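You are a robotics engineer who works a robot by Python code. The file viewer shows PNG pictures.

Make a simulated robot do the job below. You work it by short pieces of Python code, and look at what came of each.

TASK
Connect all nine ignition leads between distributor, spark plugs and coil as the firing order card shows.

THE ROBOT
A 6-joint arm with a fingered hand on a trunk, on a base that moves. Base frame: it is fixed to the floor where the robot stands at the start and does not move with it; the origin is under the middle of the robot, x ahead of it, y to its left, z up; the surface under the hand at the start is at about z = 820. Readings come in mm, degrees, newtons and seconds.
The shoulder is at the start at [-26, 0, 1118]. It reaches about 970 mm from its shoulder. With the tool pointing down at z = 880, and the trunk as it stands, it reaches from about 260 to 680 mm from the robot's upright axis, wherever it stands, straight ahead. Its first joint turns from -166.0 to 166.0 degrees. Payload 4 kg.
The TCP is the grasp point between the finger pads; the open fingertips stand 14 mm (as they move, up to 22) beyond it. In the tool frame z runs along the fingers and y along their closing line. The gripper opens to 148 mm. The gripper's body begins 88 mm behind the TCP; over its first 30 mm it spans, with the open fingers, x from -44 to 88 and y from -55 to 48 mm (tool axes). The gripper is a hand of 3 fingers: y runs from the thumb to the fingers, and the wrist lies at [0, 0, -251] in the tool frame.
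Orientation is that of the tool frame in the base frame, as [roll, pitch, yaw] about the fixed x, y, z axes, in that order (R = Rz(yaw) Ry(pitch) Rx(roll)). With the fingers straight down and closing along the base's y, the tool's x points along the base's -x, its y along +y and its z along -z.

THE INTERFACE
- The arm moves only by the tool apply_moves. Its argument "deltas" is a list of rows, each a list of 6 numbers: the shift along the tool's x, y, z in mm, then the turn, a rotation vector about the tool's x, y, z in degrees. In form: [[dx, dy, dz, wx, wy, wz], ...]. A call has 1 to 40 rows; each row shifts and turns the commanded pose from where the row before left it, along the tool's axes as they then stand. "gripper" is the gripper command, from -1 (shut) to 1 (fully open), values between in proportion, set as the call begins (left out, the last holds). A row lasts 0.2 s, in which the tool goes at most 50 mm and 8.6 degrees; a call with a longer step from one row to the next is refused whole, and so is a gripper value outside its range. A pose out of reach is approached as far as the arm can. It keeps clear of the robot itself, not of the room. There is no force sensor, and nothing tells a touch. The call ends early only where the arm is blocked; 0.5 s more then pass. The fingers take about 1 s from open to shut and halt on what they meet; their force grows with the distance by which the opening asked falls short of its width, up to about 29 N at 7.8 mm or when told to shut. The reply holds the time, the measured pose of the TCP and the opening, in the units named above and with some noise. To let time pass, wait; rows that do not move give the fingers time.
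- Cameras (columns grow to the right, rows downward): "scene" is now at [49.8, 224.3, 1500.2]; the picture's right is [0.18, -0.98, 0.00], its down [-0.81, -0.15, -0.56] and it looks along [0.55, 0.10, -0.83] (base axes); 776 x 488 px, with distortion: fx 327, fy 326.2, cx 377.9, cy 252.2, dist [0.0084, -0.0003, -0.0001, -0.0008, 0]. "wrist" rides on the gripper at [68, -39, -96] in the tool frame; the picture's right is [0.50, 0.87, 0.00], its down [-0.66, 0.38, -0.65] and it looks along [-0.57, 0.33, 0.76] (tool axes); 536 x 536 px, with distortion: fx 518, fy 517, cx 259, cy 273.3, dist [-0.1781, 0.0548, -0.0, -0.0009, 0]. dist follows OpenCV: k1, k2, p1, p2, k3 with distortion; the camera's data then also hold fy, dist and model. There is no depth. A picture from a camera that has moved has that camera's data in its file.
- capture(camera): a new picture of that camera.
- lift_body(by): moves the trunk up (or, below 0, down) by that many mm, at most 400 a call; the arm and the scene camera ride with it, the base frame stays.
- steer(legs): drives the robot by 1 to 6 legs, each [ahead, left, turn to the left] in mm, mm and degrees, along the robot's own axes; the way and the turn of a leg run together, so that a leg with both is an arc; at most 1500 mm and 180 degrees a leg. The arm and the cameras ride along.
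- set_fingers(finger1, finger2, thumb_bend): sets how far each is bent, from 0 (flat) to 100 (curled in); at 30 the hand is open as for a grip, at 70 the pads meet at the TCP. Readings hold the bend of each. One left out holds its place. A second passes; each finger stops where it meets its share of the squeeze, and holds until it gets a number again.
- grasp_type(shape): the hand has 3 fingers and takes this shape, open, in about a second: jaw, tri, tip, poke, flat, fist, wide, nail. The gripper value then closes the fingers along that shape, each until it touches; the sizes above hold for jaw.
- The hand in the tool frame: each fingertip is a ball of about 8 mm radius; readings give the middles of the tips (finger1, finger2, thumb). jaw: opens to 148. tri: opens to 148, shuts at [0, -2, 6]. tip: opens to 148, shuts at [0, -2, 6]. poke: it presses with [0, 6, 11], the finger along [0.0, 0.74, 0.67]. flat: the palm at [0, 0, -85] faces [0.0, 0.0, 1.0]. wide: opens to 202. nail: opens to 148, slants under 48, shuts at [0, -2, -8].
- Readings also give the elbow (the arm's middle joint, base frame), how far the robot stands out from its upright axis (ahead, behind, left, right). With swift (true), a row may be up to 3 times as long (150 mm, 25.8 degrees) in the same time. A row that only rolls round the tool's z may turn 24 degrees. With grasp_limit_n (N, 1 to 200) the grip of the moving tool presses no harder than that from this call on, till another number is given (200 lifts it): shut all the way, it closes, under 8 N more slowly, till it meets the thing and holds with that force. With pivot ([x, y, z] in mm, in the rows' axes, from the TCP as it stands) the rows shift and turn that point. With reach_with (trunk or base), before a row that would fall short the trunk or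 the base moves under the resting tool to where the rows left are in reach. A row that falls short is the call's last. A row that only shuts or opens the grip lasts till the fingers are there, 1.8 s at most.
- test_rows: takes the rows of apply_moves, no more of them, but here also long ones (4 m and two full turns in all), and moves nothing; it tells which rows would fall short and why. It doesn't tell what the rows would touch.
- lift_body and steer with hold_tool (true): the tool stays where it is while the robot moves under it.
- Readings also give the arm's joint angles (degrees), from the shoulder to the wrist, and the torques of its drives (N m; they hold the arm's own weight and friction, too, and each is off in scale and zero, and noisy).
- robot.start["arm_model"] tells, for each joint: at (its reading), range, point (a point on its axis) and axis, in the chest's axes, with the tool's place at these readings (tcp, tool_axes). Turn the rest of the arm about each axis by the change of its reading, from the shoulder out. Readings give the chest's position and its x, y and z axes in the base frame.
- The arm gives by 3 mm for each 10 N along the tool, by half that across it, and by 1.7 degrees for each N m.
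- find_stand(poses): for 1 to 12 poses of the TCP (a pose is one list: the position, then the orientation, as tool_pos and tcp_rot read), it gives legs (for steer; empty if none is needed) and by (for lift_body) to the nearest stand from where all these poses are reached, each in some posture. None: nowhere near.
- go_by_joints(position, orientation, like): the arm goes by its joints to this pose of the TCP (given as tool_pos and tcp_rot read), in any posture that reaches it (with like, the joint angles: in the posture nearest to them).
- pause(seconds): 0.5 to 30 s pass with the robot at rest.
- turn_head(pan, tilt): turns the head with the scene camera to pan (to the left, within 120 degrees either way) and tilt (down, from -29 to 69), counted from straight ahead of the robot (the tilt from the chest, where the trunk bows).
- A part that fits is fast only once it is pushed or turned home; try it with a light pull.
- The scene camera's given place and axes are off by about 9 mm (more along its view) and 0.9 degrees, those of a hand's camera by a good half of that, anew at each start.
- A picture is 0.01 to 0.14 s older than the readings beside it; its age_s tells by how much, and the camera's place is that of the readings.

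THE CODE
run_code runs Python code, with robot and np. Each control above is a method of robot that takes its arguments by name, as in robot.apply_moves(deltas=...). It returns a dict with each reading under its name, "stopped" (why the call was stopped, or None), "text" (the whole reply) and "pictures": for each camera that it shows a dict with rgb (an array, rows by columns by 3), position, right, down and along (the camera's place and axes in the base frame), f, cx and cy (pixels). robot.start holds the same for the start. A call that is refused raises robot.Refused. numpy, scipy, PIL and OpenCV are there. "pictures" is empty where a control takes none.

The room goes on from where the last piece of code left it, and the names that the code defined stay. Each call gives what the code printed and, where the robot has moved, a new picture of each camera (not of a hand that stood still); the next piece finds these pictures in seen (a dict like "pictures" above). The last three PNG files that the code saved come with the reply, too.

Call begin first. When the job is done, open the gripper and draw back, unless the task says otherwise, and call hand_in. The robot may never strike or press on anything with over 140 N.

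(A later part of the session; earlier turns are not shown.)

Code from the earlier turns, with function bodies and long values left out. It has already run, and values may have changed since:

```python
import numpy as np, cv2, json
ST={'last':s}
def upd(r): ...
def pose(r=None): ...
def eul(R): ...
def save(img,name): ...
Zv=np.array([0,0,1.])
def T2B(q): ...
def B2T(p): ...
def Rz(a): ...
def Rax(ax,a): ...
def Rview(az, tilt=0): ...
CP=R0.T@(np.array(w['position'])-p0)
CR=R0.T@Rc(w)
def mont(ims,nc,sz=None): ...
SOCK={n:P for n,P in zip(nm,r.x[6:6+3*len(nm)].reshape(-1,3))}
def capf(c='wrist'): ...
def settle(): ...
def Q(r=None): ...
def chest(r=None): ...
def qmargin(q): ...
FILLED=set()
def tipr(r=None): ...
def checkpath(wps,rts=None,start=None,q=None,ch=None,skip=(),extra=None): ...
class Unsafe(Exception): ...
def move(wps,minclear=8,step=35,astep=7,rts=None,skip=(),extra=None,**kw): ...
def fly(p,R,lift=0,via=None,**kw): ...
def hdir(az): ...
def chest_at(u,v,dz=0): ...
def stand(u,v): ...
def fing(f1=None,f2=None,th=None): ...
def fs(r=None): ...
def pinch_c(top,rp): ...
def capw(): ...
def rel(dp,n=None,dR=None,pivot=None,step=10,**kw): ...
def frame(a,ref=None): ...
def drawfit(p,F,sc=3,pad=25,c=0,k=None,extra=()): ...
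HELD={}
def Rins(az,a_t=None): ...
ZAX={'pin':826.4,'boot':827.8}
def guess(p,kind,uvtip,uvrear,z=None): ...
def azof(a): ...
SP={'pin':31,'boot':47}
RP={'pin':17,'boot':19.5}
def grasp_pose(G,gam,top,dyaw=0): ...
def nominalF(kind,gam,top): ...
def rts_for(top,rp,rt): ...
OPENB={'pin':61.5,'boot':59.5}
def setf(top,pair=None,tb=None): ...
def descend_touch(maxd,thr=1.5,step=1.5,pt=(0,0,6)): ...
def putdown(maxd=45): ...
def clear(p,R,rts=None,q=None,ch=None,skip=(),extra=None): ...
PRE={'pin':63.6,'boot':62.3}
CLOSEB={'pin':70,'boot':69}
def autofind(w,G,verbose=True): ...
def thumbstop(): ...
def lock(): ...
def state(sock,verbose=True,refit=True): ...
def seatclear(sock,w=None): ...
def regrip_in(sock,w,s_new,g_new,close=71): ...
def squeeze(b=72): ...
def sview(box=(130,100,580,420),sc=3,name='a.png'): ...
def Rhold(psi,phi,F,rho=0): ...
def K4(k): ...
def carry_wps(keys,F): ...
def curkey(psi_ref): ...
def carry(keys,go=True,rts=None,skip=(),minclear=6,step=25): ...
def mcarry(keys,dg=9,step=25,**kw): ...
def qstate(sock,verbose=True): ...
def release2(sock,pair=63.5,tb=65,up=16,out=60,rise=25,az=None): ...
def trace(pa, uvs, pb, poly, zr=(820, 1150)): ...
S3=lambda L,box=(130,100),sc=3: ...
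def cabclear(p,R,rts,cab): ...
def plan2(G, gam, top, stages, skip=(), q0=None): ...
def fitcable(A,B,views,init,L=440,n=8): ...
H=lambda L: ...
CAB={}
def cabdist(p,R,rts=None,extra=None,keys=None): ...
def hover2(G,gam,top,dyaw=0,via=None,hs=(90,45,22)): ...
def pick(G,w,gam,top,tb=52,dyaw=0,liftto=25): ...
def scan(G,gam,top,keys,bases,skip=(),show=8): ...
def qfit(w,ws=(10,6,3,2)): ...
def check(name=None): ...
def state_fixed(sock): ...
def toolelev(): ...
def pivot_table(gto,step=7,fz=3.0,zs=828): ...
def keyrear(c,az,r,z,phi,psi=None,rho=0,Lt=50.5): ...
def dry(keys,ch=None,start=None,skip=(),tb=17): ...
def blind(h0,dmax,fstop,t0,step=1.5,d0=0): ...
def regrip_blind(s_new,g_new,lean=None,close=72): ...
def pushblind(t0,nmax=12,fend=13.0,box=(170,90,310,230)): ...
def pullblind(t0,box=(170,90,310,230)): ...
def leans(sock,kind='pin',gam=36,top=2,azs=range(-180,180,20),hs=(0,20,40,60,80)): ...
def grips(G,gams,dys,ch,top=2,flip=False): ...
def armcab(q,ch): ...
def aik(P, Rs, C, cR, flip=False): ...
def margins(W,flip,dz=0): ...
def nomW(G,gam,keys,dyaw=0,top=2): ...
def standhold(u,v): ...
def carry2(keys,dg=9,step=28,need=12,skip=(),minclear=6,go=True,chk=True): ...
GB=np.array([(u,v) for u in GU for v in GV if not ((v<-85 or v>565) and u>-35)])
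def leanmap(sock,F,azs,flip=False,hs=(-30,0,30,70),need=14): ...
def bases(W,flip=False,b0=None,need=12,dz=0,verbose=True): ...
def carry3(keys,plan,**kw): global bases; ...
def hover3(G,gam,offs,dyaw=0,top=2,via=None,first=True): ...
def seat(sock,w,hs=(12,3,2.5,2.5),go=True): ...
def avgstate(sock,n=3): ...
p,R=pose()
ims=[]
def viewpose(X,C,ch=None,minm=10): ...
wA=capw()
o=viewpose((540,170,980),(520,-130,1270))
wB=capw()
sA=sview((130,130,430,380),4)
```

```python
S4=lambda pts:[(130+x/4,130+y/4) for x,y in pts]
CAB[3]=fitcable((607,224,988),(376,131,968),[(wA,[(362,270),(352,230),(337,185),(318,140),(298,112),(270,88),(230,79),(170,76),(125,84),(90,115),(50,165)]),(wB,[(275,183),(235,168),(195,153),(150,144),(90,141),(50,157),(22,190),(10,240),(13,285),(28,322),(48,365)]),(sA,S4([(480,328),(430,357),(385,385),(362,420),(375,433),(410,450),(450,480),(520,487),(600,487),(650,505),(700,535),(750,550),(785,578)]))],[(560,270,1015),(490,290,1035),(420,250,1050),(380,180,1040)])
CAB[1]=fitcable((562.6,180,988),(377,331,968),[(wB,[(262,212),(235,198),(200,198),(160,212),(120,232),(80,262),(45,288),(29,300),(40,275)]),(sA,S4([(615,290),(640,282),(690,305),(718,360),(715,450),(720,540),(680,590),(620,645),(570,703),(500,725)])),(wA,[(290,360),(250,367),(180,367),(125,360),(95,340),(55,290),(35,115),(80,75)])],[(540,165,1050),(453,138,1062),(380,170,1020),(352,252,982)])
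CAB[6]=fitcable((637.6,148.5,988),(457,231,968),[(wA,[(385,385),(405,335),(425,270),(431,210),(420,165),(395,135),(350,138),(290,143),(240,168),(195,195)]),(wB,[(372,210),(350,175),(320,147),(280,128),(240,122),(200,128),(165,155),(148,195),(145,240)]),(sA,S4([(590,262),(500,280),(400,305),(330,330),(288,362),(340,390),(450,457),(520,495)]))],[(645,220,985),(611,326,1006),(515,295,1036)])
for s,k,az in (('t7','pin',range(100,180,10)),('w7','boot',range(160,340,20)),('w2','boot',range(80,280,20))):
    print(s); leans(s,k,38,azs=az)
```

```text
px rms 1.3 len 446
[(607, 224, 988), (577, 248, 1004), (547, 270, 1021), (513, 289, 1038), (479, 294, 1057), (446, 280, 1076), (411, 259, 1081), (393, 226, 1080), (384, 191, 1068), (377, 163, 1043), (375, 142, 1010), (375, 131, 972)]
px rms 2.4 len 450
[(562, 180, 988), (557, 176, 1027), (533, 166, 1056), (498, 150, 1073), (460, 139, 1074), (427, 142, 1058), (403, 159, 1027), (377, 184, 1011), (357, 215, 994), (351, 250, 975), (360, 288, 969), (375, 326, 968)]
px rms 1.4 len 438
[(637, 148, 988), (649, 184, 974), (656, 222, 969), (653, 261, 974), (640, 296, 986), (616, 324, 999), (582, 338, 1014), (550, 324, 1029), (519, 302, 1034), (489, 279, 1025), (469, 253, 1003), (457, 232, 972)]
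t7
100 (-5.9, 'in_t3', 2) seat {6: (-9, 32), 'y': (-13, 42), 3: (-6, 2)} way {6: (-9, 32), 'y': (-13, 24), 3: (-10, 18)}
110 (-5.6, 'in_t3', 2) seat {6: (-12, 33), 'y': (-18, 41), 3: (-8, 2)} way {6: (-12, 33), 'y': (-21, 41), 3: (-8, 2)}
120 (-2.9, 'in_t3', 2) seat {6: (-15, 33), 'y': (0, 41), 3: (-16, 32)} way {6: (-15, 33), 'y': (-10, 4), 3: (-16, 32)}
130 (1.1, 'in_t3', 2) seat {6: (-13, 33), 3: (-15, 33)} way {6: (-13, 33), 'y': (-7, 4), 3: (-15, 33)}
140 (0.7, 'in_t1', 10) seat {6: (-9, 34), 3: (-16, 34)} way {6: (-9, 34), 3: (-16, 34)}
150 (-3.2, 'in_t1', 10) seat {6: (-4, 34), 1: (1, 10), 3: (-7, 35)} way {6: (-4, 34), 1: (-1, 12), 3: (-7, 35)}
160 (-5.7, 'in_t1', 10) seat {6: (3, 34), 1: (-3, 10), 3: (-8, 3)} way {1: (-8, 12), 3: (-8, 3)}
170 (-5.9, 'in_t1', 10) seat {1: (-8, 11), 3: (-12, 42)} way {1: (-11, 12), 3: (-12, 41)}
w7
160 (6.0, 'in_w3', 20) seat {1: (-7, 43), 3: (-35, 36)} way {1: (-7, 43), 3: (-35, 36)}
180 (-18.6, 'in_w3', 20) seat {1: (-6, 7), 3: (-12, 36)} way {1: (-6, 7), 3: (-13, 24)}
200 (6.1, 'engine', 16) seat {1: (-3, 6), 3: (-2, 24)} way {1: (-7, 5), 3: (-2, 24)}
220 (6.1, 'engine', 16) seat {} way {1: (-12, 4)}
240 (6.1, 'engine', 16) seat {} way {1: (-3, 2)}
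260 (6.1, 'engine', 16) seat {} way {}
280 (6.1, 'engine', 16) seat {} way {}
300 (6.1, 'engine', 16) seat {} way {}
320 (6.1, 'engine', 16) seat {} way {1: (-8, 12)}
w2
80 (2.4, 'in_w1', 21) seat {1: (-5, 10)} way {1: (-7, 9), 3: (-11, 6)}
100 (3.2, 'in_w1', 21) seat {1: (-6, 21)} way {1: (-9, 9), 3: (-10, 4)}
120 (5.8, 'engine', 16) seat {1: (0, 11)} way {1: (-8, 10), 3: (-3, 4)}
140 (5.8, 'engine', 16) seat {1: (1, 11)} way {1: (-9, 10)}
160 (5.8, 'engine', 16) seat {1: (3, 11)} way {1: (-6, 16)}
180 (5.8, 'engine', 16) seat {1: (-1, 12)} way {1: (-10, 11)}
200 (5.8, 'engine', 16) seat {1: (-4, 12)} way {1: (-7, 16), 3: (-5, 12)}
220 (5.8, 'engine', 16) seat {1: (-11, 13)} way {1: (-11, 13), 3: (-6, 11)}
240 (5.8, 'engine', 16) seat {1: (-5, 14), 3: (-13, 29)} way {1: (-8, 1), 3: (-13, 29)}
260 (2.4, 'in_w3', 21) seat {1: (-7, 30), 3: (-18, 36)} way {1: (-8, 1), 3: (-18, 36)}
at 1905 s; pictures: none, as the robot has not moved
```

```python
Fp=nominalF('pin',38,2)
def leanbest(sock,F,azs,dz=0,hs=(-15,0,30,60)):
    for az in azs:
        R=Rins(az,F['a']); W=[(SOCK[sock]+Zv*h-R@F['tip'],R) for h in hs]; o=[]
        for fl in (False,True):
            m,q=margins(W,fl,dz); mm=m.min(1); j=mm.argmax(); o.append((round(mm[j]),GB[j].tolist(),q[j,0].round(0).tolist()))
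        p=W[0][0]; print(az,clear(p,R,rts_for(2,15,13),skip=(sock,)),{k:v for k,v in cabdist(p,R,rts_for(2,15,13)).items() if v[0]<3},o)
FILLED|={'t2','t7'}; print('t4 (t8 empty)'); leanbest('t4',Fp,range(-40,130,20))
FILLED|={'t4'}; print('t8 (t4 filled)'); leanbest('t8',Fp,range(20,140,15))
FILLED-={'t4'}; print('t8 (t4 empty)'); leanbest('t8',Fp,range(-60,70,20))
FILLED|={'t8'}; print('t4 (t8 filled)'); leanbest('t4',Fp,range(-80,90,20))
FILLED-={'t2','t7','t8'}; print('t2'); leanbest('t2',Fp,range(-160,-10,15)); print(FILLED)
```

```text
t4 (t8 empty)
-40 (-6.2, 'in_t6', 2) {6: (-10, 1)} [(10, [120.0, -40.0], [-10.0, 56.0, 45.0, 27.0, 97.0, -133.0]), (10, [120.0, -40.0], [-10.0, 56.0, 45.0, -153.0, -97.0, 47.0])]
-20 (-4.8, 'in_t6', 2) {6: (-6, 1)} [(-12, [120.0, 40.0], [-7.0, 65.0, 25.0, 17.0, 115.0, -150.0]), (-12, [120.0, 40.0], [-7.0, 65.0, 25.0, -163.0, -115.0, 30.0])]
0 (2.9, 'in_t6', 1) {6: (-9, 8)} [(-17, [120.0, 160.0], [-2.0, 72.0, 12.0, 1.0, 126.0, -178.0]), (-17, [120.0, 160.0], [-2.0, 72.0, 12.0, -179.0, -126.0, 2.0])]
20 (9.6, 'in_t6', 1) {6: (-7, 8)} [(-12, [120.0, 320.0], [7.0, 66.0, 25.0, -17.0, 115.0, 150.0]), (-12, [120.0, 320.0], [7.0, 66.0, 25.0, 163.0, -115.0, -30.0])]
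40 (14.7, 'in_t6', 0) {6: (-4, 8)} [(10, [120.0, 400.0], [10.0, 56.0, 44.0, -27.0, 97.0, 133.0]), (10, [120.0, 400.0], [10.0, 56.0, 44.0, 153.0, -97.0, -47.0])]
60 (10.4, 't8', 16) {6: (-2, 8)} [(30, [120.0, 520.0], [17.0, 51.0, 56.0, -35.0, 78.0, 114.0]), (19, [120.0, 520.0], [17.0, 51.0, 56.0, 145.0, -78.0, -66.0])]
80 (3.8, 't8', 17) {6: (-10, 18)} [(51, [120.0, 560.0], [21.0, 43.0, 72.0, -42.0, 58.0, 103.0]), (24, [120.0, 440.0], [10.0, 38.0, 81.0, 137.0, -61.0, -66.0])]
100 (0.6, 'in_tC', 10) {6: (-3, 17), 'y': (-9, 37)} [(51, [0.0, 440.0], [9.0, 48.0, 61.0, -42.0, 57.0, 93.0]), (30, [120.0, 360.0], [2.0, 29.0, 98.0, 128.0, -49.0, -65.0])]
120 (-2.0, 'in_t3', 19) {6: (-4, 8), 'y': (-30, 37)} [(51, [40.0, 120.0], [-21.0, 38.0, 82.0, -50.0, 57.0, 110.0]), (37, [120.0, 240.0], [-10.0, 24.0, 108.0, 119.0, -43.0, -63.0])]
t8 (t4 filled)
20 (-5.8, 'in_t4', 2) {6: (-5, 16)} [(-4, [120.0, 320.0], [4.0, 59.0, 39.0, -15.0, 109.0, 155.0]), (-4, [120.0, 320.0], [4.0, 59.0, 39.0, 165.0, -109.0, -25.0])]
35 (-1.2, 'in_t4', 2) {6: (-6, 17)} [(8, [120.0, 400.0], [8.0, 54.0, 48.0, -24.0, 98.0, 139.0]), (8, [120.0, 400.0], [8.0, 54.0, 48.0, 156.0, -98.0, -41.0])]
50 (0.6, 'in_t3', 10) {6: (-8, 17)} [(22, [120.0, 480.0], [13.0, 50.0, 57.0, -32.0, 85.0, 126.0]), (17, [120.0, 560.0], [19.0, 55.0, 47.0, 147.0, -86.0, -62.0])]
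65 (-4.9, 'in_t3', 10) {6: (-9, 18), 3: (0, 10)} [(38, [120.0, 560.0], [18.0, 46.0, 65.0, -38.0, 71.0, 113.0]), (20, [120.0, 520.0], [15.0, 44.0, 69.0, 142.0, -71.0, -64.0])]
80 (-6.1, 'in_t3', 10) {6: (-9, 20), 'y': (1, 36), 3: (-3, 10)} [(51, [120.0, 560.0], [18.0, 39.0, 79.0, -43.0, 57.0, 107.0]), (25, [120.0, 480.0], [11.0, 36.0, 84.0, 136.0, -60.0, -65.0])]
95 (-5.8, 'in_t3', 10) {6: (-5, 0), 'y': (-19, 36), 3: (-1, 10)} [(51, [80.0, 360.0], [-2.0, 35.0, 88.0, -47.0, 58.0, 115.0]), (29, [120.0, 440.0], [7.0, 30.0, 96.0, 129.0, -49.0, -66.0])]
110 (-1.1, 'in_t3', 10) {6: (-3, 0), 'y': (-25, 36)} [(51, [0.0, 280.0], [-8.0, 41.0, 75.0, -47.0, 57.0, 105.0]), (35, [120.0, 360.0], [-1.0, 25.0, 107.0, 121.0, -43.0, -64.0])]
125 (-0.1, 'in_t3', 17) {6: (-2, 0), 'y': (-17, 36)} [(51, [0.0, 120.0], [-22.0, 41.0, 76.0, -50.0, 57.0, 105.0]), (37, [120.0, 200.0], [-19.0, 23.0, 110.0, 119.0, -45.0, -59.0])]
t8 (t4 empty)
-60 (0.4, 'in_tC', 2) {6: (-4, 17), 'y': (-5, 4)} [(32, [120.0, -80.0], [-14.0, 46.0, 66.0, 36.0, 76.0, -120.0]), (19, [120.0, -80.0], [-14.0, 46.0, 66.0, -144.0, -76.0, 60.0])]
-40 (2.7, 't4', 17) {6: (-3, 16)} [(13, [120.0, 0.0], [-9.0, 53.0, 52.0, 27.0, 94.0, -135.0]), (12, [120.0, -80.0], [-16.0, 57.0, 43.0, -151.0, -95.0, 53.0])]
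-20 (9.3, 't4', 16) {6: (-3, 16)} [(-4, [120.0, 120.0], [-3.0, 58.0, 40.0, 14.0, 109.0, -157.0]), (-4, [120.0, 120.0], [-3.0, 58.0, 40.0, -166.0, -109.0, 23.0])]
0 (14.9, 't4', 16) {6: (-4, 16)} [(-13, [120.0, 200.0], [-1.0, 62.0, 33.0, 0.0, 115.0, -179.0]), (-15, [120.0, 240.0], [2.0, 62.0, 33.0, 179.0, -116.0, -3.0])]
20 (11.1, 'in_t3', 9) {6: (-5, 16)} [(-4, [120.0, 320.0], [4.0, 59.0, 39.0, -15.0, 109.0, 155.0]), (-4, [120.0, 320.0], [4.0, 59.0, 39.0, 165.0, -109.0, -25.0])]
40 (4.3, 'in_t3', 9) {6: (-7, 17)} [(13, [120.0, 440.0], [11.0, 53.0, 50.0, -27.0, 94.0, 133.0]), (12, [120.0, 480.0], [14.0, 56.0, 46.0, 152.0, -95.0, -50.0])]
60 (-3.4, 'in_t3', 10) {6: (-8, 18), 3: (2, 10)} [(33, [120.0, 560.0], [19.0, 49.0, 60.0, -36.0, 76.0, 114.0]), (19, [120.0, 560.0], [19.0, 49.0, 60.0, 144.0, -76.0, -66.0])]
t4 (t8 filled)
-80 (0.3, 'in_t6', 17) {6: (-3, 0)} [(47, [120.0, -80.0], [-10.0, 38.0, 81.0, 43.0, 61.0, -115.0]), (24, [120.0, -80.0], [-10.0, 38.0, 81.0, -137.0, -61.0, 65.0])]
-60 (-3.3, 'in_t6', 2) {6: (-5, 0)} [(29, [120.0, -80.0], [-11.0, 47.0, 63.0, 35.0, 79.0, -122.0]), (18, [120.0, -80.0], [-11.0, 47.0, 63.0, -145.0, -79.0, 58.0])]
-40 (-6.2, 'in_t6', 2) {6: (-10, 1)} [(10, [120.0, -40.0], [-10.0, 56.0, 45.0, 27.0, 97.0, -133.0]), (10, [120.0, -40.0], [-10.0, 56.0, 45.0, -153.0, -97.0, 47.0])]
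-20 (-4.8, 'in_t6', 2) {6: (-6, 1)} [(-12, [120.0, 40.0], [-7.0, 65.0, 25.0, 17.0, 115.0, -150.0]), (-12, [120.0, 40.0], [-7.0, 65.0, 25.0, -163.0, -115.0, 30.0])]
0 (2.6, 'in_t8', 9) {6: (-9, 8)} [(-17, [120.0, 160.0], [-2.0, 72.0, 12.0, 1.0, 126.0, -178.0]), (-17, [120.0, 160.0], [-2.0, 72.0, 12.0, -179.0, -126.0, 2.0])]
20 (-5.0, 'in_t8', 10) {6: (-7, 8)} [(-12, [120.0, 320.0], [7.0, 66.0, 25.0, -17.0, 115.0, 150.0]), (-12, [120.0, 320.0], [7.0, 66.0, 25.0, 163.0, -115.0, -30.0])]
40 (-6.2, 'in_t8', 10) {6: (-4, 8)} [(10, [120.0, 400.0], [10.0, 56.0, 44.0, -27.0, 97.0, 133.0]), (10, [120.0, 400.0], [10.0, 56.0, 44.0, 153.0, -97.0, -47.0])]
60 (-3.0, 'in_t8', 10) {6: (-2, 8)} [(30, [120.0, 520.0], [17.0, 51.0, 56.0, -35.0, 78.0, 114.0]), (19, [120.0, 520.0], [17.0, 51.0, 56.0, 145.0, -78.0, -66.0])]
80 (-0.1, 'in_t8', 17) {6: (-10, 18)} [(51, [120.0, 560.0], [21.0, 43.0, 72.0, -42.0, 58.0, 103.0]), (24, [120.0, 440.0], [10.0, 38.0, 81.0, 137.0, -61.0, -66.0])]
t2
-160 (0.7, 'in_t5', 2) {1: (0, 24)} [(51, [40.0, 560.0], [48.0, 49.0, 63.0, 51.0, 57.0, -95.0]), (39, [120.0, 440.0], [46.0, 29.0, 102.0, -116.0, -45.0, 66.0])]
-145 (-4.9, 'in_t5', 2) {5: (-2, 2)} [(51, [40.0, 440.0], [42.0, 42.0, 77.0, 52.0, 58.0, -107.0]), (40, [120.0, 320.0], [37.0, 24.0, 111.0, -116.0, -46.0, 58.0])]
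-130 (-6.1, 'in_t5', 2) {5: (-6, 2)} [(51, [80.0, 320.0], [36.0, 33.0, 94.0, 53.0, 57.0, -120.0]), (39, [120.0, 200.0], [26.0, 21.0, 115.0, -117.0, -46.0, 55.0])]
-115 (-5.8, 'in_t5', 2) {5: (-4, 2)} [(51, [-40.0, 120.0], [13.0, 41.0, 74.0, 48.0, 58.0, -105.0]), (36, [120.0, 40.0], [7.0, 20.0, 115.0, -117.0, -42.0, 57.0])]
-100 (-1.2, 'in_t5', 2) {5: (0, 3)} [(51, [-40.0, -120.0], [-8.0, 47.0, 63.0, 43.0, 57.0, -94.0]), (33, [120.0, -80.0], [-6.0, 25.0, 107.0, -124.0, -44.0, 63.0])]
-85 (0.6, 'in_t6', 10) {5: (-3, 4)} [(50, [80.0, -80.0], [-5.0, 34.0, 88.0, 45.0, 59.0, -117.0]), (27, [120.0, -80.0], [-6.0, 30.0, 97.0, -133.0, -55.0, 59.0])]
-70 (-4.9, 'in_t6', 10) {6: (0, 10), 5: (-8, 4)} [(41, [120.0, -80.0], [-6.0, 35.0, 87.0, 40.0, 67.0, -125.0]), (22, [120.0, -80.0], [-6.0, 35.0, 87.0, -140.0, -67.0, 55.0])]
-55 (-6.1, 'in_t6', 10) {6: (-3, 10), 5: (-4, 4)} [(30, [120.0, -80.0], [-8.0, 41.0, 76.0, 33.0, 78.0, -131.0]), (16, [120.0, -80.0], [-8.0, 41.0, 76.0, -147.0, -78.0, 49.0])]
-40 (-5.7, 'in_t6', 10) {6: (-1, 10)} [(19, [120.0, -80.0], [-10.0, 46.0, 64.0, 27.0, 88.0, -137.0]), (11, [120.0, -80.0], [-10.0, 46.0, 64.0, -153.0, -88.0, 43.0])]
-25 (-1.0, 'in_t6', 10) {} [(9, [120.0, -40.0], [-9.0, 51.0, 55.0, 19.0, 98.0, -148.0]), (5, [120.0, -80.0], [-13.0, 52.0, 52.0, -159.0, -99.0, 35.0])]
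{'w1', 'coil', 't3', 'w6', 'w3', 'w5', 't1', 't6', 'tC', 't5'}
at 1905 s; pictures: none, as the robot has not moved
```

```python
for u in (800,860,900):
    R=Rview(180,0); p=T2B([u,-100,840]); r=robot.find_stand(poses=[[float(x) for x in list(p)+list(eul(R))]]); print(u,r['text'][:300])
print(chest(), ST['last']['text'][:1500])
```

```text
800 legs: [[300.0, 0.0, 0.0]]
by: -200.0
860 legs: [[300.0, 0.0, 0.0]]
by: -200.0
900 legs: None
by: None
(array([ -94.8,  -20.7, 1120.9]), array([[ 0.96, -0.23,  0.14],
       [ 0.23,  0.97,  0.03],
       [-0.14, -0.  ,  0.99]])) time: 1905.0
tool_pos: [525.0, 83.1, 1186.2]
tcp_rot: [-96.4, -46.5, 2.4]
finger_gap: 126.7
shape: fingers
bend: [30.0, 30.0, 31.0]
fingertips: [[71.1, 41.0, 6.5], [-71.2, 41.2, 5.2], [0.3, -82.1, 5.6]]
joint angles: [28.9, 36.8, 0.0, 78.8, 82.4, 100.5, 8.9]
joint torques: [1.47, -21.22, -0.06, -7.03, 0.87, 0.6, -0.05]
elbow: [215.4, -77.7, 1361.0]
trunk travel left (down, up): [-267.0, 49.0]
robot x, y, heading: [-40.3, -8.3, 13.4]
stands out: [659.0, 283.0, 354.0, 332.0]
chest position: [-94.8, -20.7, 1120.9]
chest axes: [[0.9639, 0.2267, -0.1398], [-0.2289, 0.9734, -0.0001], [0.1361, 0.0321, 0.9902]]
head pan, tilt: [-20.0, 52.0]
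at 1905 s; pictures: scene, wrist
```

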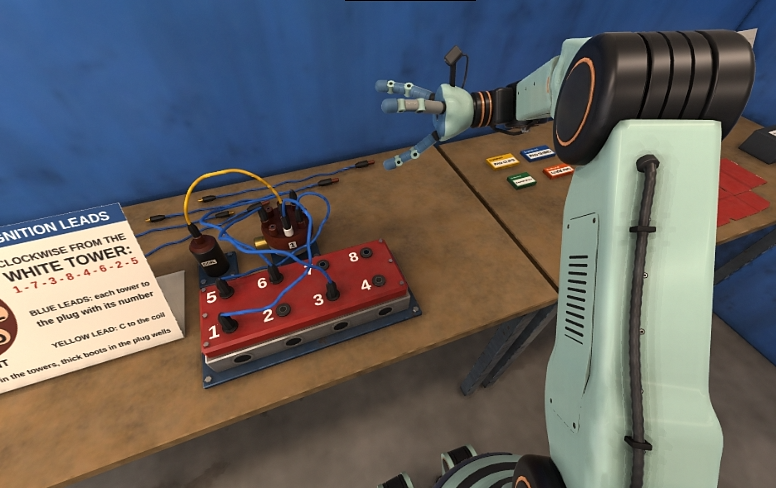

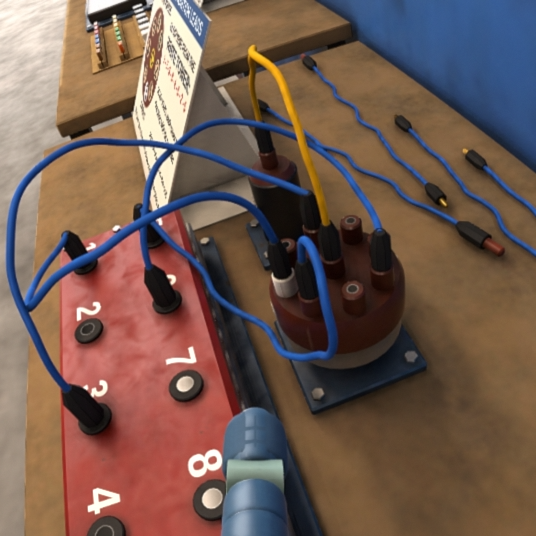

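```python
rel(T2B([-60,-120,90])); c0_=chest()
for by in (-100,-100):
    r=upd(robot.lift_body(by=by)); c=chest(); print(B2T(c[0]-c0_[0]),np.degrees(np.arcsin(-c[1][2,0])),B2T(pose()[0]),r['stopped'])
s_=capf('scene'); save(s_['rgb'],'a.png')
r=upd(robot.lift_body(by=200)); c=chest(); print(B2T(c[0]-c0_[0]),np.degrees(np.arcsin(-c[1][2,0])),B2T(pose()[0]))
```

```text
[ -9.7   -0.17 -98.6 ] 10.970292368504893 [ 469.22 -158.08 1177.8 ] None
[   1.49   -0.66 -200.4 ] 13.249976989232929 [ 482.42 -156.99 1059.8 ] None
[-0.7   0.06  0.1 ] 8.0073422996617 [ 483.94 -156.22 1258.1 ]
at 1915 s; pictures: scene, wrist, a.png
```

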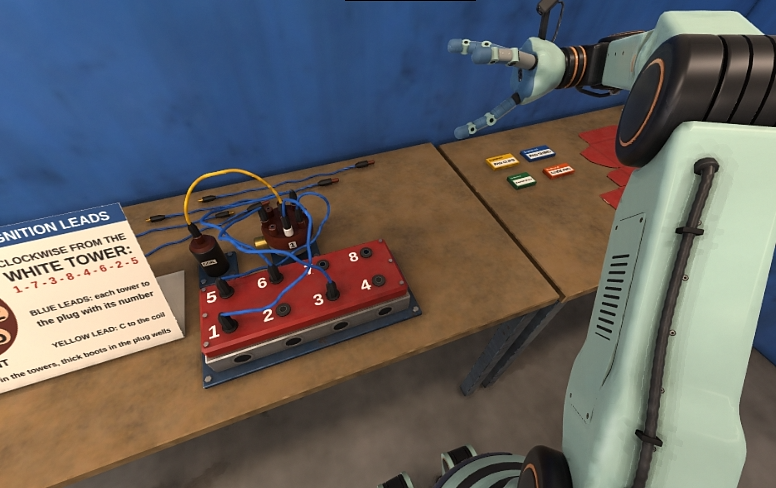

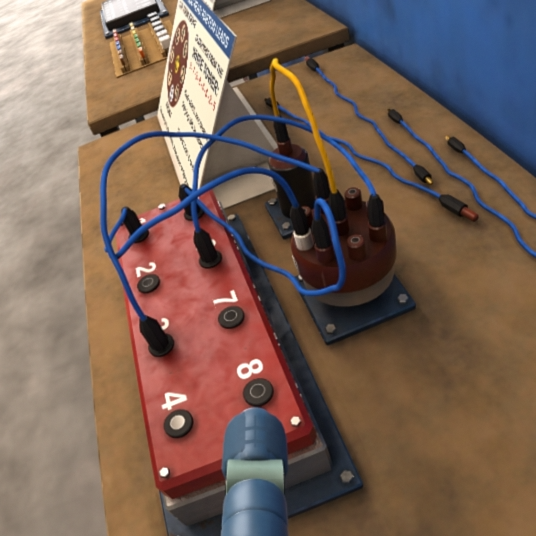

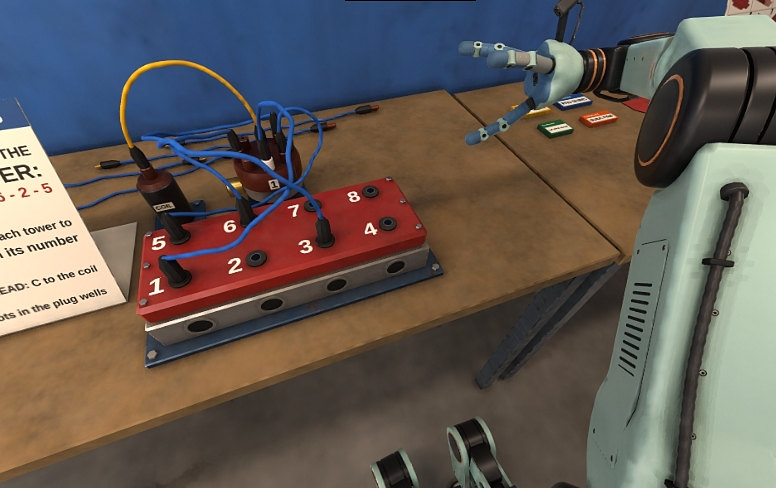

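```python
GL4=guess(wB,'boot',(503,252),(457,224)); GL3=guess(wB,'pin',(447,207),(426,183))
for n,G in (('L4',GL4),('L3',GL3)):
    print(n,B2T(G['tip']),azof(G['a']),G['L'])
GL4=autofind(wB,GL4); GL3=autofind(wB,GL3)
GL2=guess(sA,'boot',(130+835/4,130+199/4),(130+752/4,130+215/4)); GL1=guess(sA,'boot',(130+978/4,130+127/4),(130+900/4,130+143/4))
for n,G in (('L2',GL2),('L1',GL1)): print(n,B2T(G['tip']),azof(G['a']),G['L'])
def rev(G,s=None):
    s=s or (44 if G['kind']=='boot' else 28); P=G['tip']-G['a']*s; return dict(G,a=-G['a'],tip=P-G['a']*SP[G['kind']])
ch=chest_at(120,-80)
for n,G in (('L4',GL4),('L3',GL3),('L2',GL2),('L1',GL1)):
    print(n); grips(rev(G),(40,55),(-15,-25,-35),ch)
```

```text
L4 [814.18 211.89 827.8 ] -73.84250408355527 68.19158158793792
L3 [802.62 315.06 826.4 ] -92.75843452408533 56.249231207742206
boot tip [812.11 211.55 828.48] az -76.8 pitch 1.7 roll -1 n 28 26 rms 0.46
pin tip [803.37 313.45 826.39] az -90.7 pitch -0.1 roll -1 n 11 11 rms 0.14
L2 [841.95 -12.58 827.8 ] -93.51251980672053 67.0892396526377
L1 [ 891.01 -152.34  827.8 ] -91.91190202297001 68.77136641949738
L4
-15 40 no ik
-15 55 no ik
-25 40 [-12.  71.  44.  60.  52.  76.] (52.5, 'in_t6', 44) {} arm (30, '5')
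-25 55 [-16.  72.  33.  35.  55. 100.] (45.1, 'in_t6', 44) {} arm (24, '5')
-35 40 [-14.  65.  58.  70.  40.  72.] (38.3, 'in_t6', 43) {} arm (26, '5')
-35 55 [-17.  66.  46.  37.  43. 104.] (43.2, 'in_t6', 44) {} arm (32, '5')
L3
-15 40 [-20.  75.  35.  57.  45.  89.] (-6.3, 'in_t6', 44) {} arm (-17, '5')
-15 55 no ik
-25 40 [-21.  68.  50.  66.  32.  84.] (-7.1, 'in_t6', 44) {6: (16, 40)} arm (-10, '6')
-25 55 [-24.  75.  28.  27.  45. 124.] (21.8, 'in_t6', 44) {} arm (-18, 'y')
-35 40 [-24.  65.  58.  78.  21.  79.] (-18.3, 'in_t6', 43) {6: (-12, 40)} arm (-22, 'y')
-35 55 [-26.  70.  39.  23.  35. 135.] (30.4, 'in_tC', 44) {} arm (-26, 'y')
L2
-15 40 [ 6. 73. 39. 58. 62. 73.] (25.2, 'wall', 41) {} arm (159, '5')
-15 55 [ 2. 72. 34. 39. 62. 89.] (14.7, 'wall', 41) {} arm (139, '5')
-25 40 [ 5. 65. 55. 67. 50. 69.] (40.1, 'wall', 41) {} arm (161, '5')
-25 55 [ 1. 65. 48. 42. 50. 92.] (24.2, 'wall', 41) {} arm (145, '5')
-35 40 [ 3. 61. 66. 78. 40. 64.] (56.0, 'wall', 41) {} arm (151, '5')
-35 55 [-0. 61. 57. 45. 39. 97.] (35.4, 'wall', 41) {} arm (140, '5')
L1
-15 40 no ik
-15 55 no ik
-25 40 no ik
-25 55 no ik
-35 40 [15. 79. 27. 58. 59. 84.] (5.6, 'wall', 41) {} arm (218, '5')
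-35 55 no ik
at 1915 s; pictures: none, as the robot has not moved
```

```python
print(PRE,CLOSEB,OPENB,RP)
def hoverr(G,gam,dyaw,offs=((60,90),(20,45),(0,22)),via=None,first=True):
    ims=[]
    for i,(back,h) in enumerate(offs):
        Gr=rev(G); p,R=grasp_pose(Gr,gam,2,dyaw); a=hdir(azof(Gr['a'])+dyaw); setf(2,52 if h>30 else 57,52); t=p+Zv*h-a*back
        if i==0 and first: fly(t,R,via=via,step=30)
        else: move([(t,R)],step=12,astep=5,minclear=2)
        settle(); w=capw(); G=autofind(w,G); ims.append(drawfit(w,G,k=0)); save(mont(ims,len(ims),(500,500)),'a.png')
        assert G['inl']>0.7*G['n'] and G['n']>25
    return G,w
upd(robot.grasp_type(shape='jaw')); setf(2,52,52)
stand(120,-80)
Gr=rev(GL4); p,R=grasp_pose(Gr,42,2,-25); a=hdir(azof(Gr['a'])-25)
fly(p+Zv*130-a*200,R,via=[T2B([700,-200,1150])],step=30); settle(); w=capw(); print(Q().round(0))
```

```text
{'pin': 63.6, 'boot': 62.3} {'pin': 70, 'boot': 69} {'pin': 61.5, 'boot': 59.5} {'pin': 17, 'boot': 19.5}
base (array([118.39, -84.71]), -0.10000000000000142) None
[ 4. 46. 70. 57. 62. 67.]
at 1924 s; pictures: scene, wrist
```

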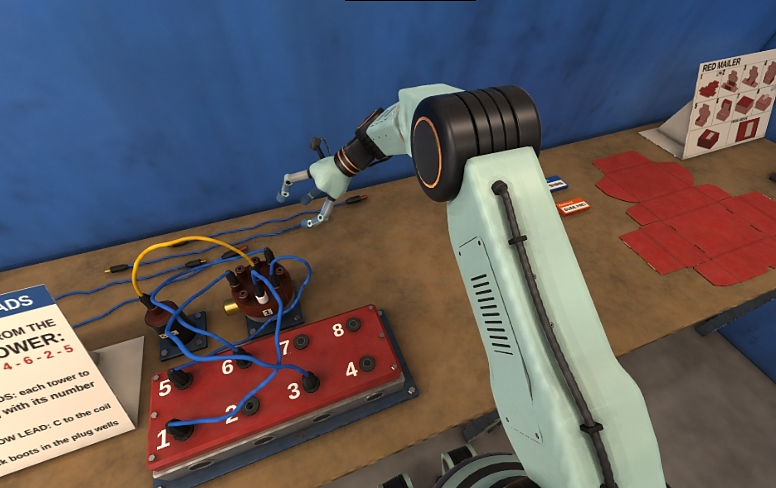

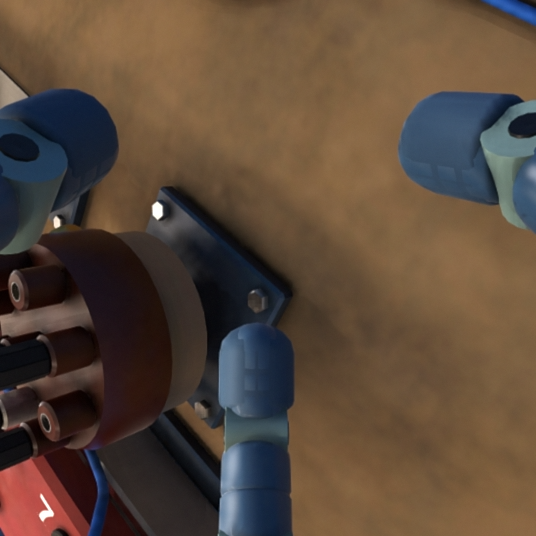

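```python
GL4,w=hoverr(GL4,42,-25,offs=((40,70),(10,40),(0,20)),first=False); print(Q().round(0),armcab(Q(),chest()))
```

```text
boot tip [812.23 212.25 827.97] az -75.4 pitch 1.3 roll 0 n 61 61 rms 0.24
boot tip [810.46 215.55 830.19] az -74.7 pitch 4.4 roll 9 n 90 81 rms 0.51
boot tip [812.52 212.36 827.33] az -75.5 pitch 0.8 roll 0 n 103 99 rms 0.37
[-13.  69.  42.  55.  54.  81.] (37, '5')
at 1934 s; pictures: scene, wrist, a.png
```

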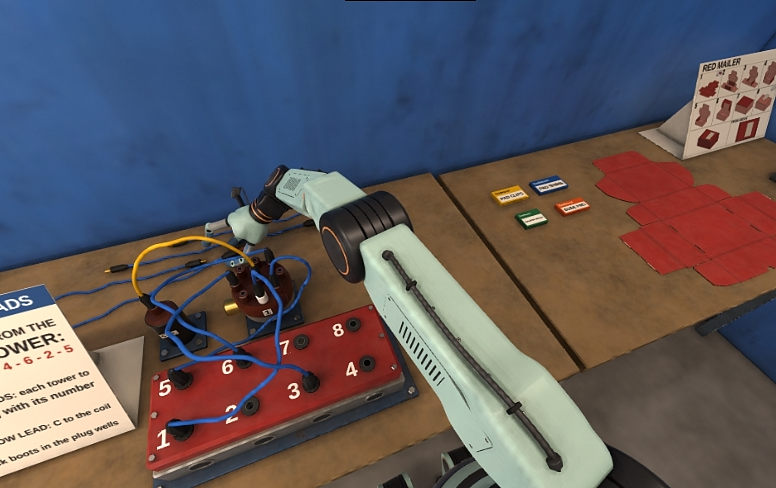

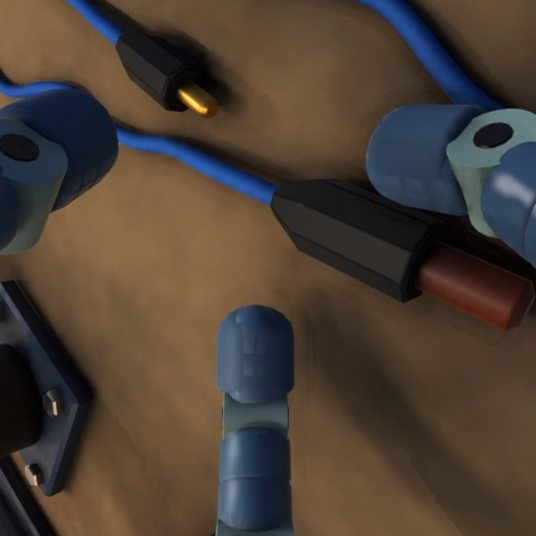

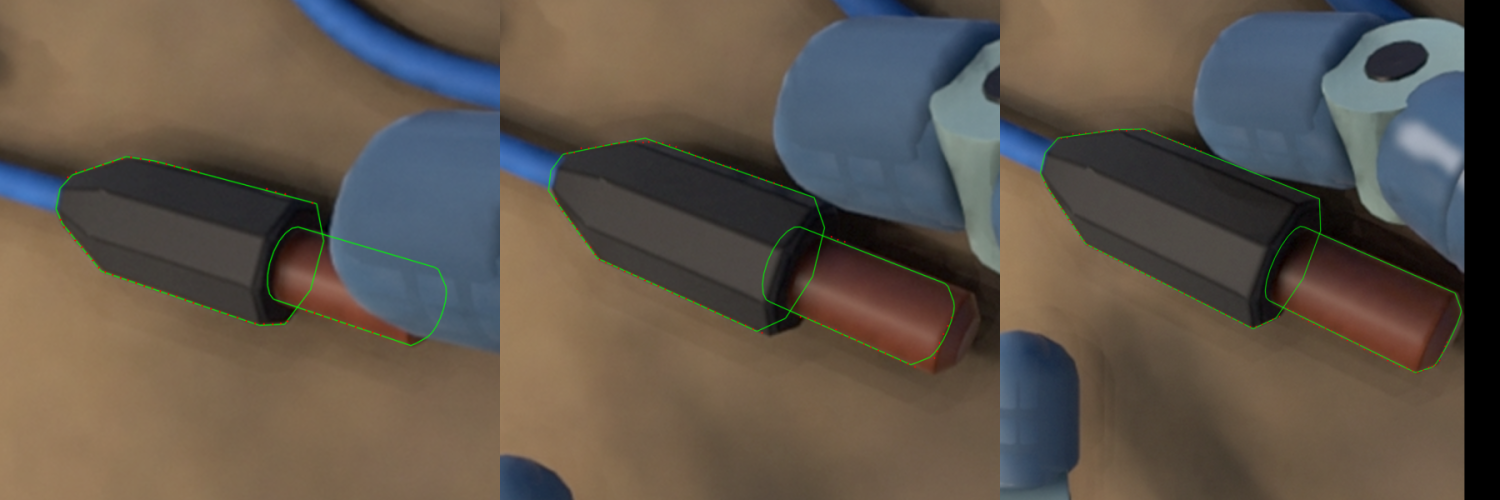

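```python
def fetchpick(G,w,gam,dyaw,reverse=True,s=None,pre=None):
    kind=G['kind']; Gr=rev(G,s or (41 if kind=='boot' else 27)) if reverse else G; p,R=grasp_pose(Gr,gam,2,dyaw); setf(2,58.5 if kind=='boot' else 60,None)
    dR=R@w['cR'].T; d=p-w['cp']; c=checkpath([(pose()[0]+d,R)],skip=('table',)); print(c['clear']); assert c['clear'][0]>-1,c
    h0=8
    rel(d+Zv*max(h0,-d[2]-6),dR=dR); rel(Zv*(h0-max(h0,-d[2]-6)),step=5); settle()
    b=pre or (60.7 if kind=='boot' else 62); fing(b,b,None); rel([0,0,-1]); settle()
    dd,Fo,t0=descend_touch(14,thr=1.7,step=1.0); print('touch after',dd,Fo,tipr())
    if dd is None: raise Unsafe('no touch')
    rel([0,0,float(min(1,(Fo[2]-1)/2.2))]); settle(); b=CLOSEB[kind]; fing(b,b,None); settle(); rel([0,0,6],n=3); b=72 if kind=='pin' else 70.5; fing(b,b,None); rel([0,0,12],step=8); settle(); fs(); return capw()
w=fetchpick(GL4,w,42,-25)
```

```text
(53.8, 'in_t6', 44)
touch after 7.0 [-0.03 -0.47  4.35] [26.71 28.13 41.7 ]
bend [65.0, 63.0, 52.0] r [15.53 16.84 41.7 ] z [9.4 8.6 6.1] side [-1.69  4.64  0.5 ] gap 34.3
at 1952 s; pictures: scene, wrist
```

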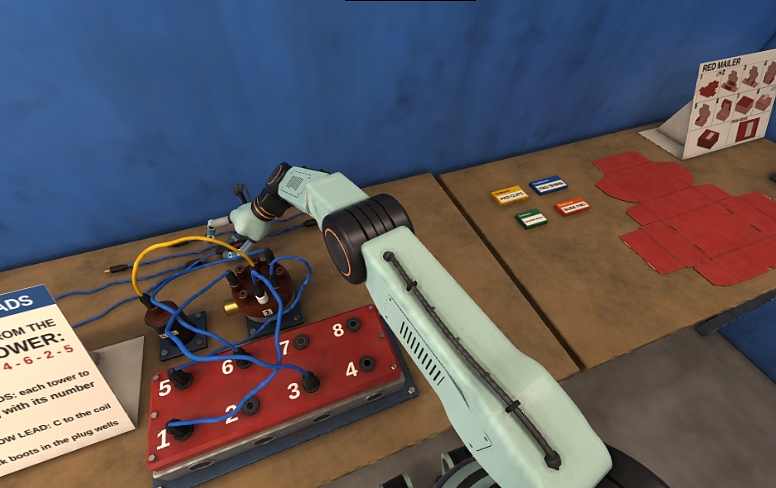

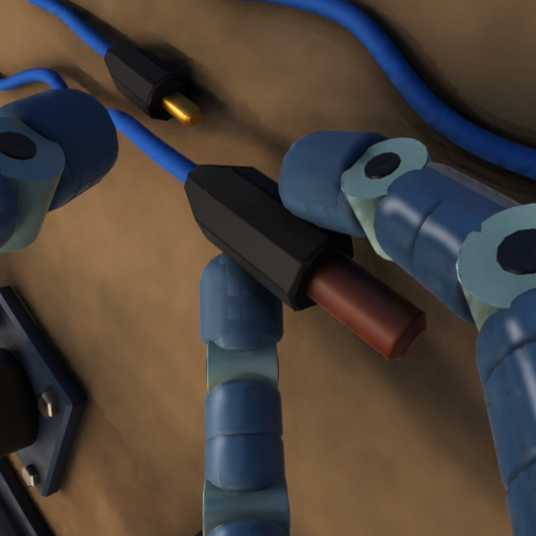

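```python
def dragto(keys,minclear=6,step=22):
    # keys: (u,v,z of the pinch, turn about the vertical since the start)
    p0,R0=pose(); c=pinch_c(2,18); W=[]; k0=np.r_[B2T(p0+R0@c),0]
    for k in keys:
        k=np.array(k,float); n=int(np.ceil(max(np.linalg.norm(k[:3]-k0[:3])/22,abs(k[3]-k0[3])/5)))
        for i in range(1,n+1):
            x=k0+(k-k0)*i/n; R=Rz(x[3])@R0; W.append((T2B(x[:3])-R@c,R))
        k0=k
    ch=chest(); q,rm,hd=aik(np.array([x[0] for x in W]),np.array([x[1] for x in W]),ch[0][None],ch[1]); print('reach',rm.min().round(0),'J5',q[0,:,4].min().round(0),'arm',min(armcab(x,ch) for x in q[0]),'q',q[0,-1].round(0))
    assert rm.min()>4; move(W,step=step,minclear=minclear); settle()
dragto([(790,150,852,0),(765,20,852,-3),(720,-130,850,-10),(660,-250,846,-20)]); s_=sview((60,130,560,400),2.6); w=capw()
```

```text
reach 28.0 J5 55.0 arm (53, '5') q [34. 52. 84. 63. 63. 42.]
at 1958 s; pictures: scene, wrist, a.png
```

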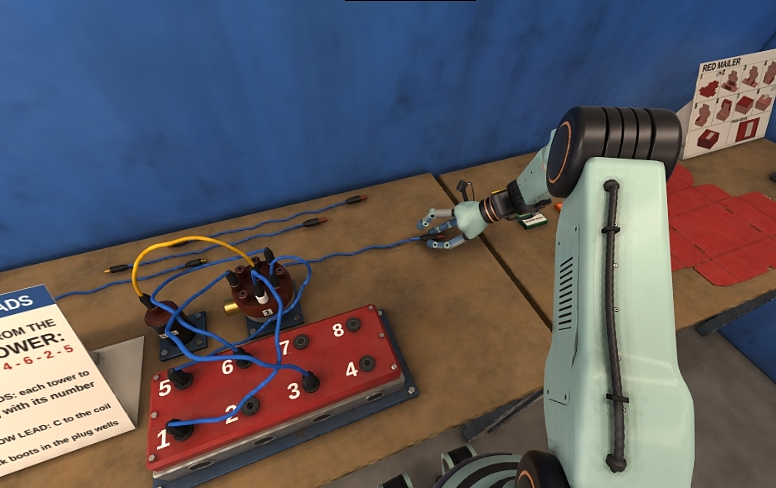

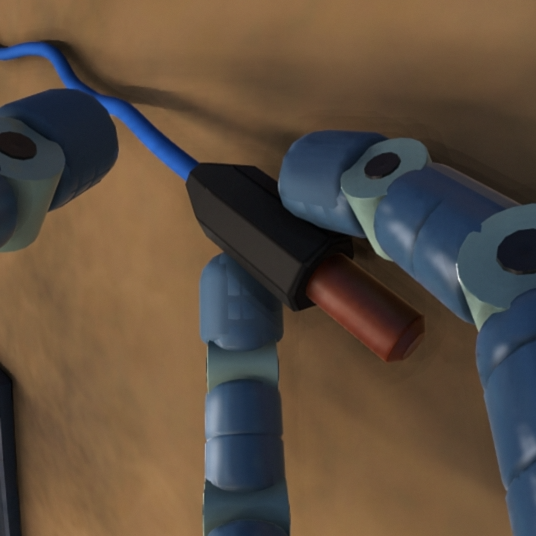

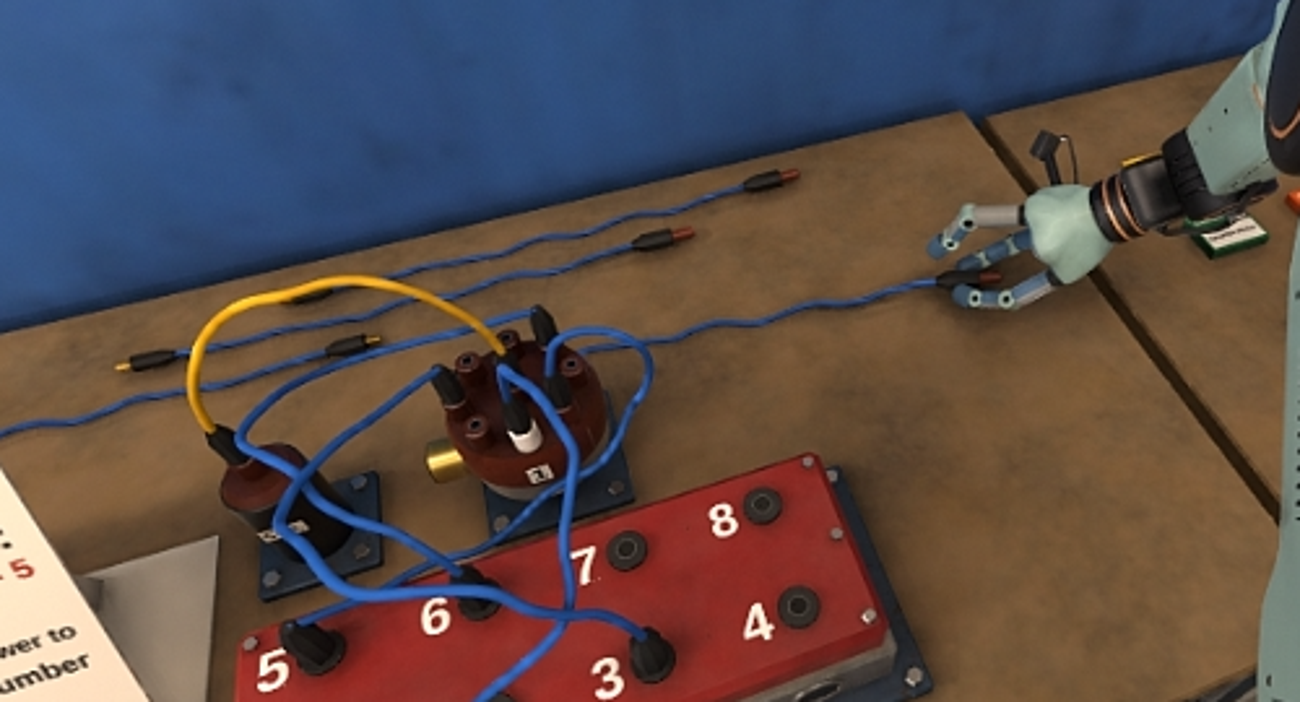

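```python
dragto([(612,-282,842,-14)]); HELD.clear(); HELD.update(top=2,kind='boot'); putdown(); w=capw()
p,R=pose(); c=p+R@pinch_c(2,18); az=azof(R[:,2])+180+12
G=dict(kind='boot',tip=np.r_[(c+hdir(az)*41)[:2],ZAX['boot']],a=hdir(az),z=ZAX['boot']); G['M']=frame(G['a']); G=autofind(w,G); save(drawfit(w,G,k=0),'a.png')
grips(G,(38,),(0,),chest())
```

```text
reach 159.0 J5 56.0 arm (389, '1') q [40. 47. 99. 74. 56. 34.]
put down 7.5 [0.23 0.   2.02]
boot tip [ 595.99 -314.14  827.45] az -117.0 pitch 0.6 roll 0 n 93 82 rms 0.55
0 38 [  1.  59.  71. -47.  76. -38.] (148.8, 'engine', 44) {} arm (132, '5')
at 1969 s; pictures: scene, wrist, a.png
```

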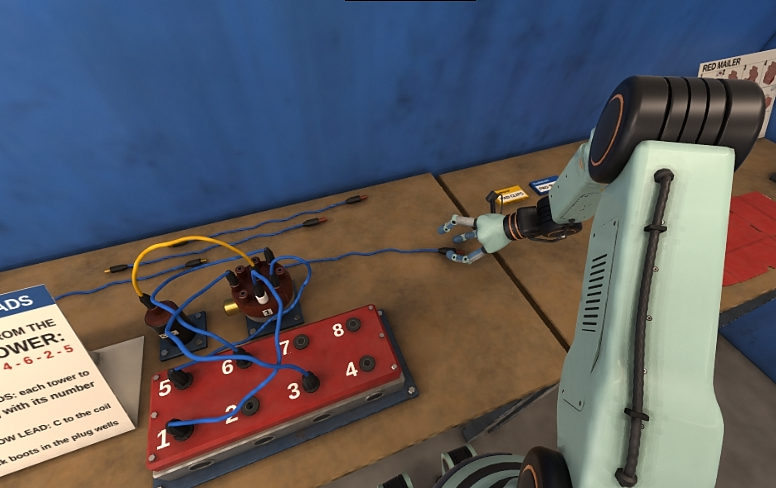

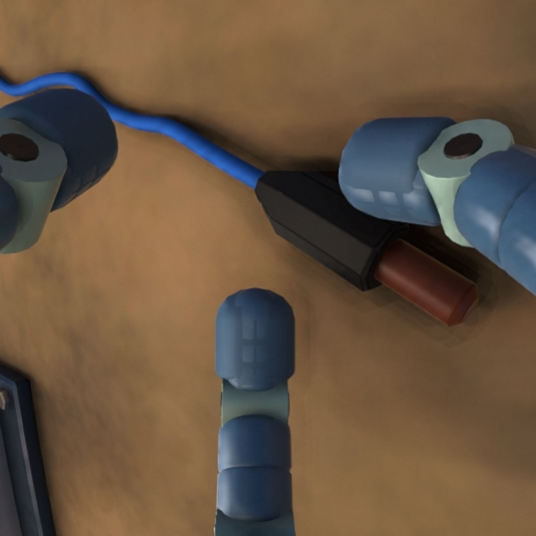

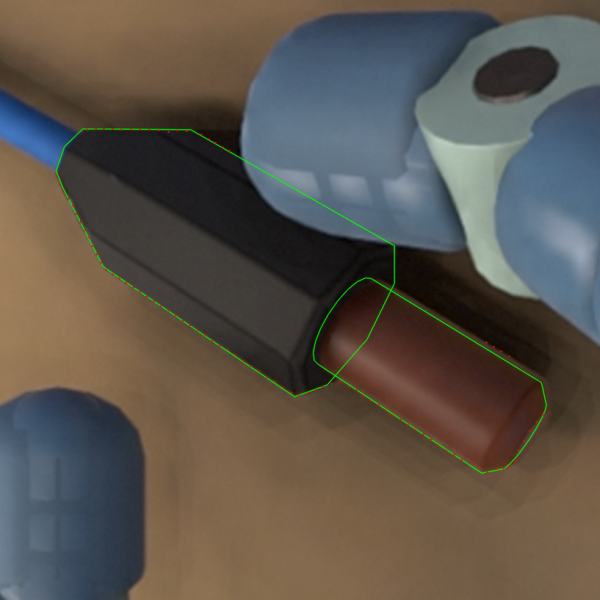

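```python
rel(Zv*70); G,w=hover2(G,38,2,0); w=pick(G,w,38,2); lock(); F,im=check('b.png')
```

```text
boot tip [ 594.67 -315.65  826.8 ] az -116.5 pitch -1.0 roll 7 n 74 72 rms 0.28
boot tip [ 595.61 -316.15  828.06] az -116.7 pitch -0.2 roll 1 n 125 120 rms 0.32
boot tip [ 593.85 -316.55  826.85] az -116.9 pitch 0.1 roll 1 n 105 103 rms 0.27
(149.6, 'engine', 44)
pre [23.21 22.18] touch after 5.0 [-0.11 -1.04  2.49] [21.75 23.58]
in hand: tip [ -2.6  -25.88  48.83] gam 39.7 yaw -3.3 s 50.5 off [-0.78  1.44] n 123 122 rms 0.25
bend [64.0, 65.0, 52.0] r [17.27 14.22 41.7 ] z [9.6 8.7 6.1] side [-2.69  3.36  0.5 ] gap 35.3
thumb 67.0
anchored: tip moved [0.05 0.31 0.15] gam 39.5 85 83 rms 0.29
  gam 39.5 yaw -3.1 s 50.5 off 1.9 84 86 side [-2.7  4.   0.4] r [17.3 14.8 15.2]
at 2002 s; pictures: scene, wrist, a.png, b.png
```

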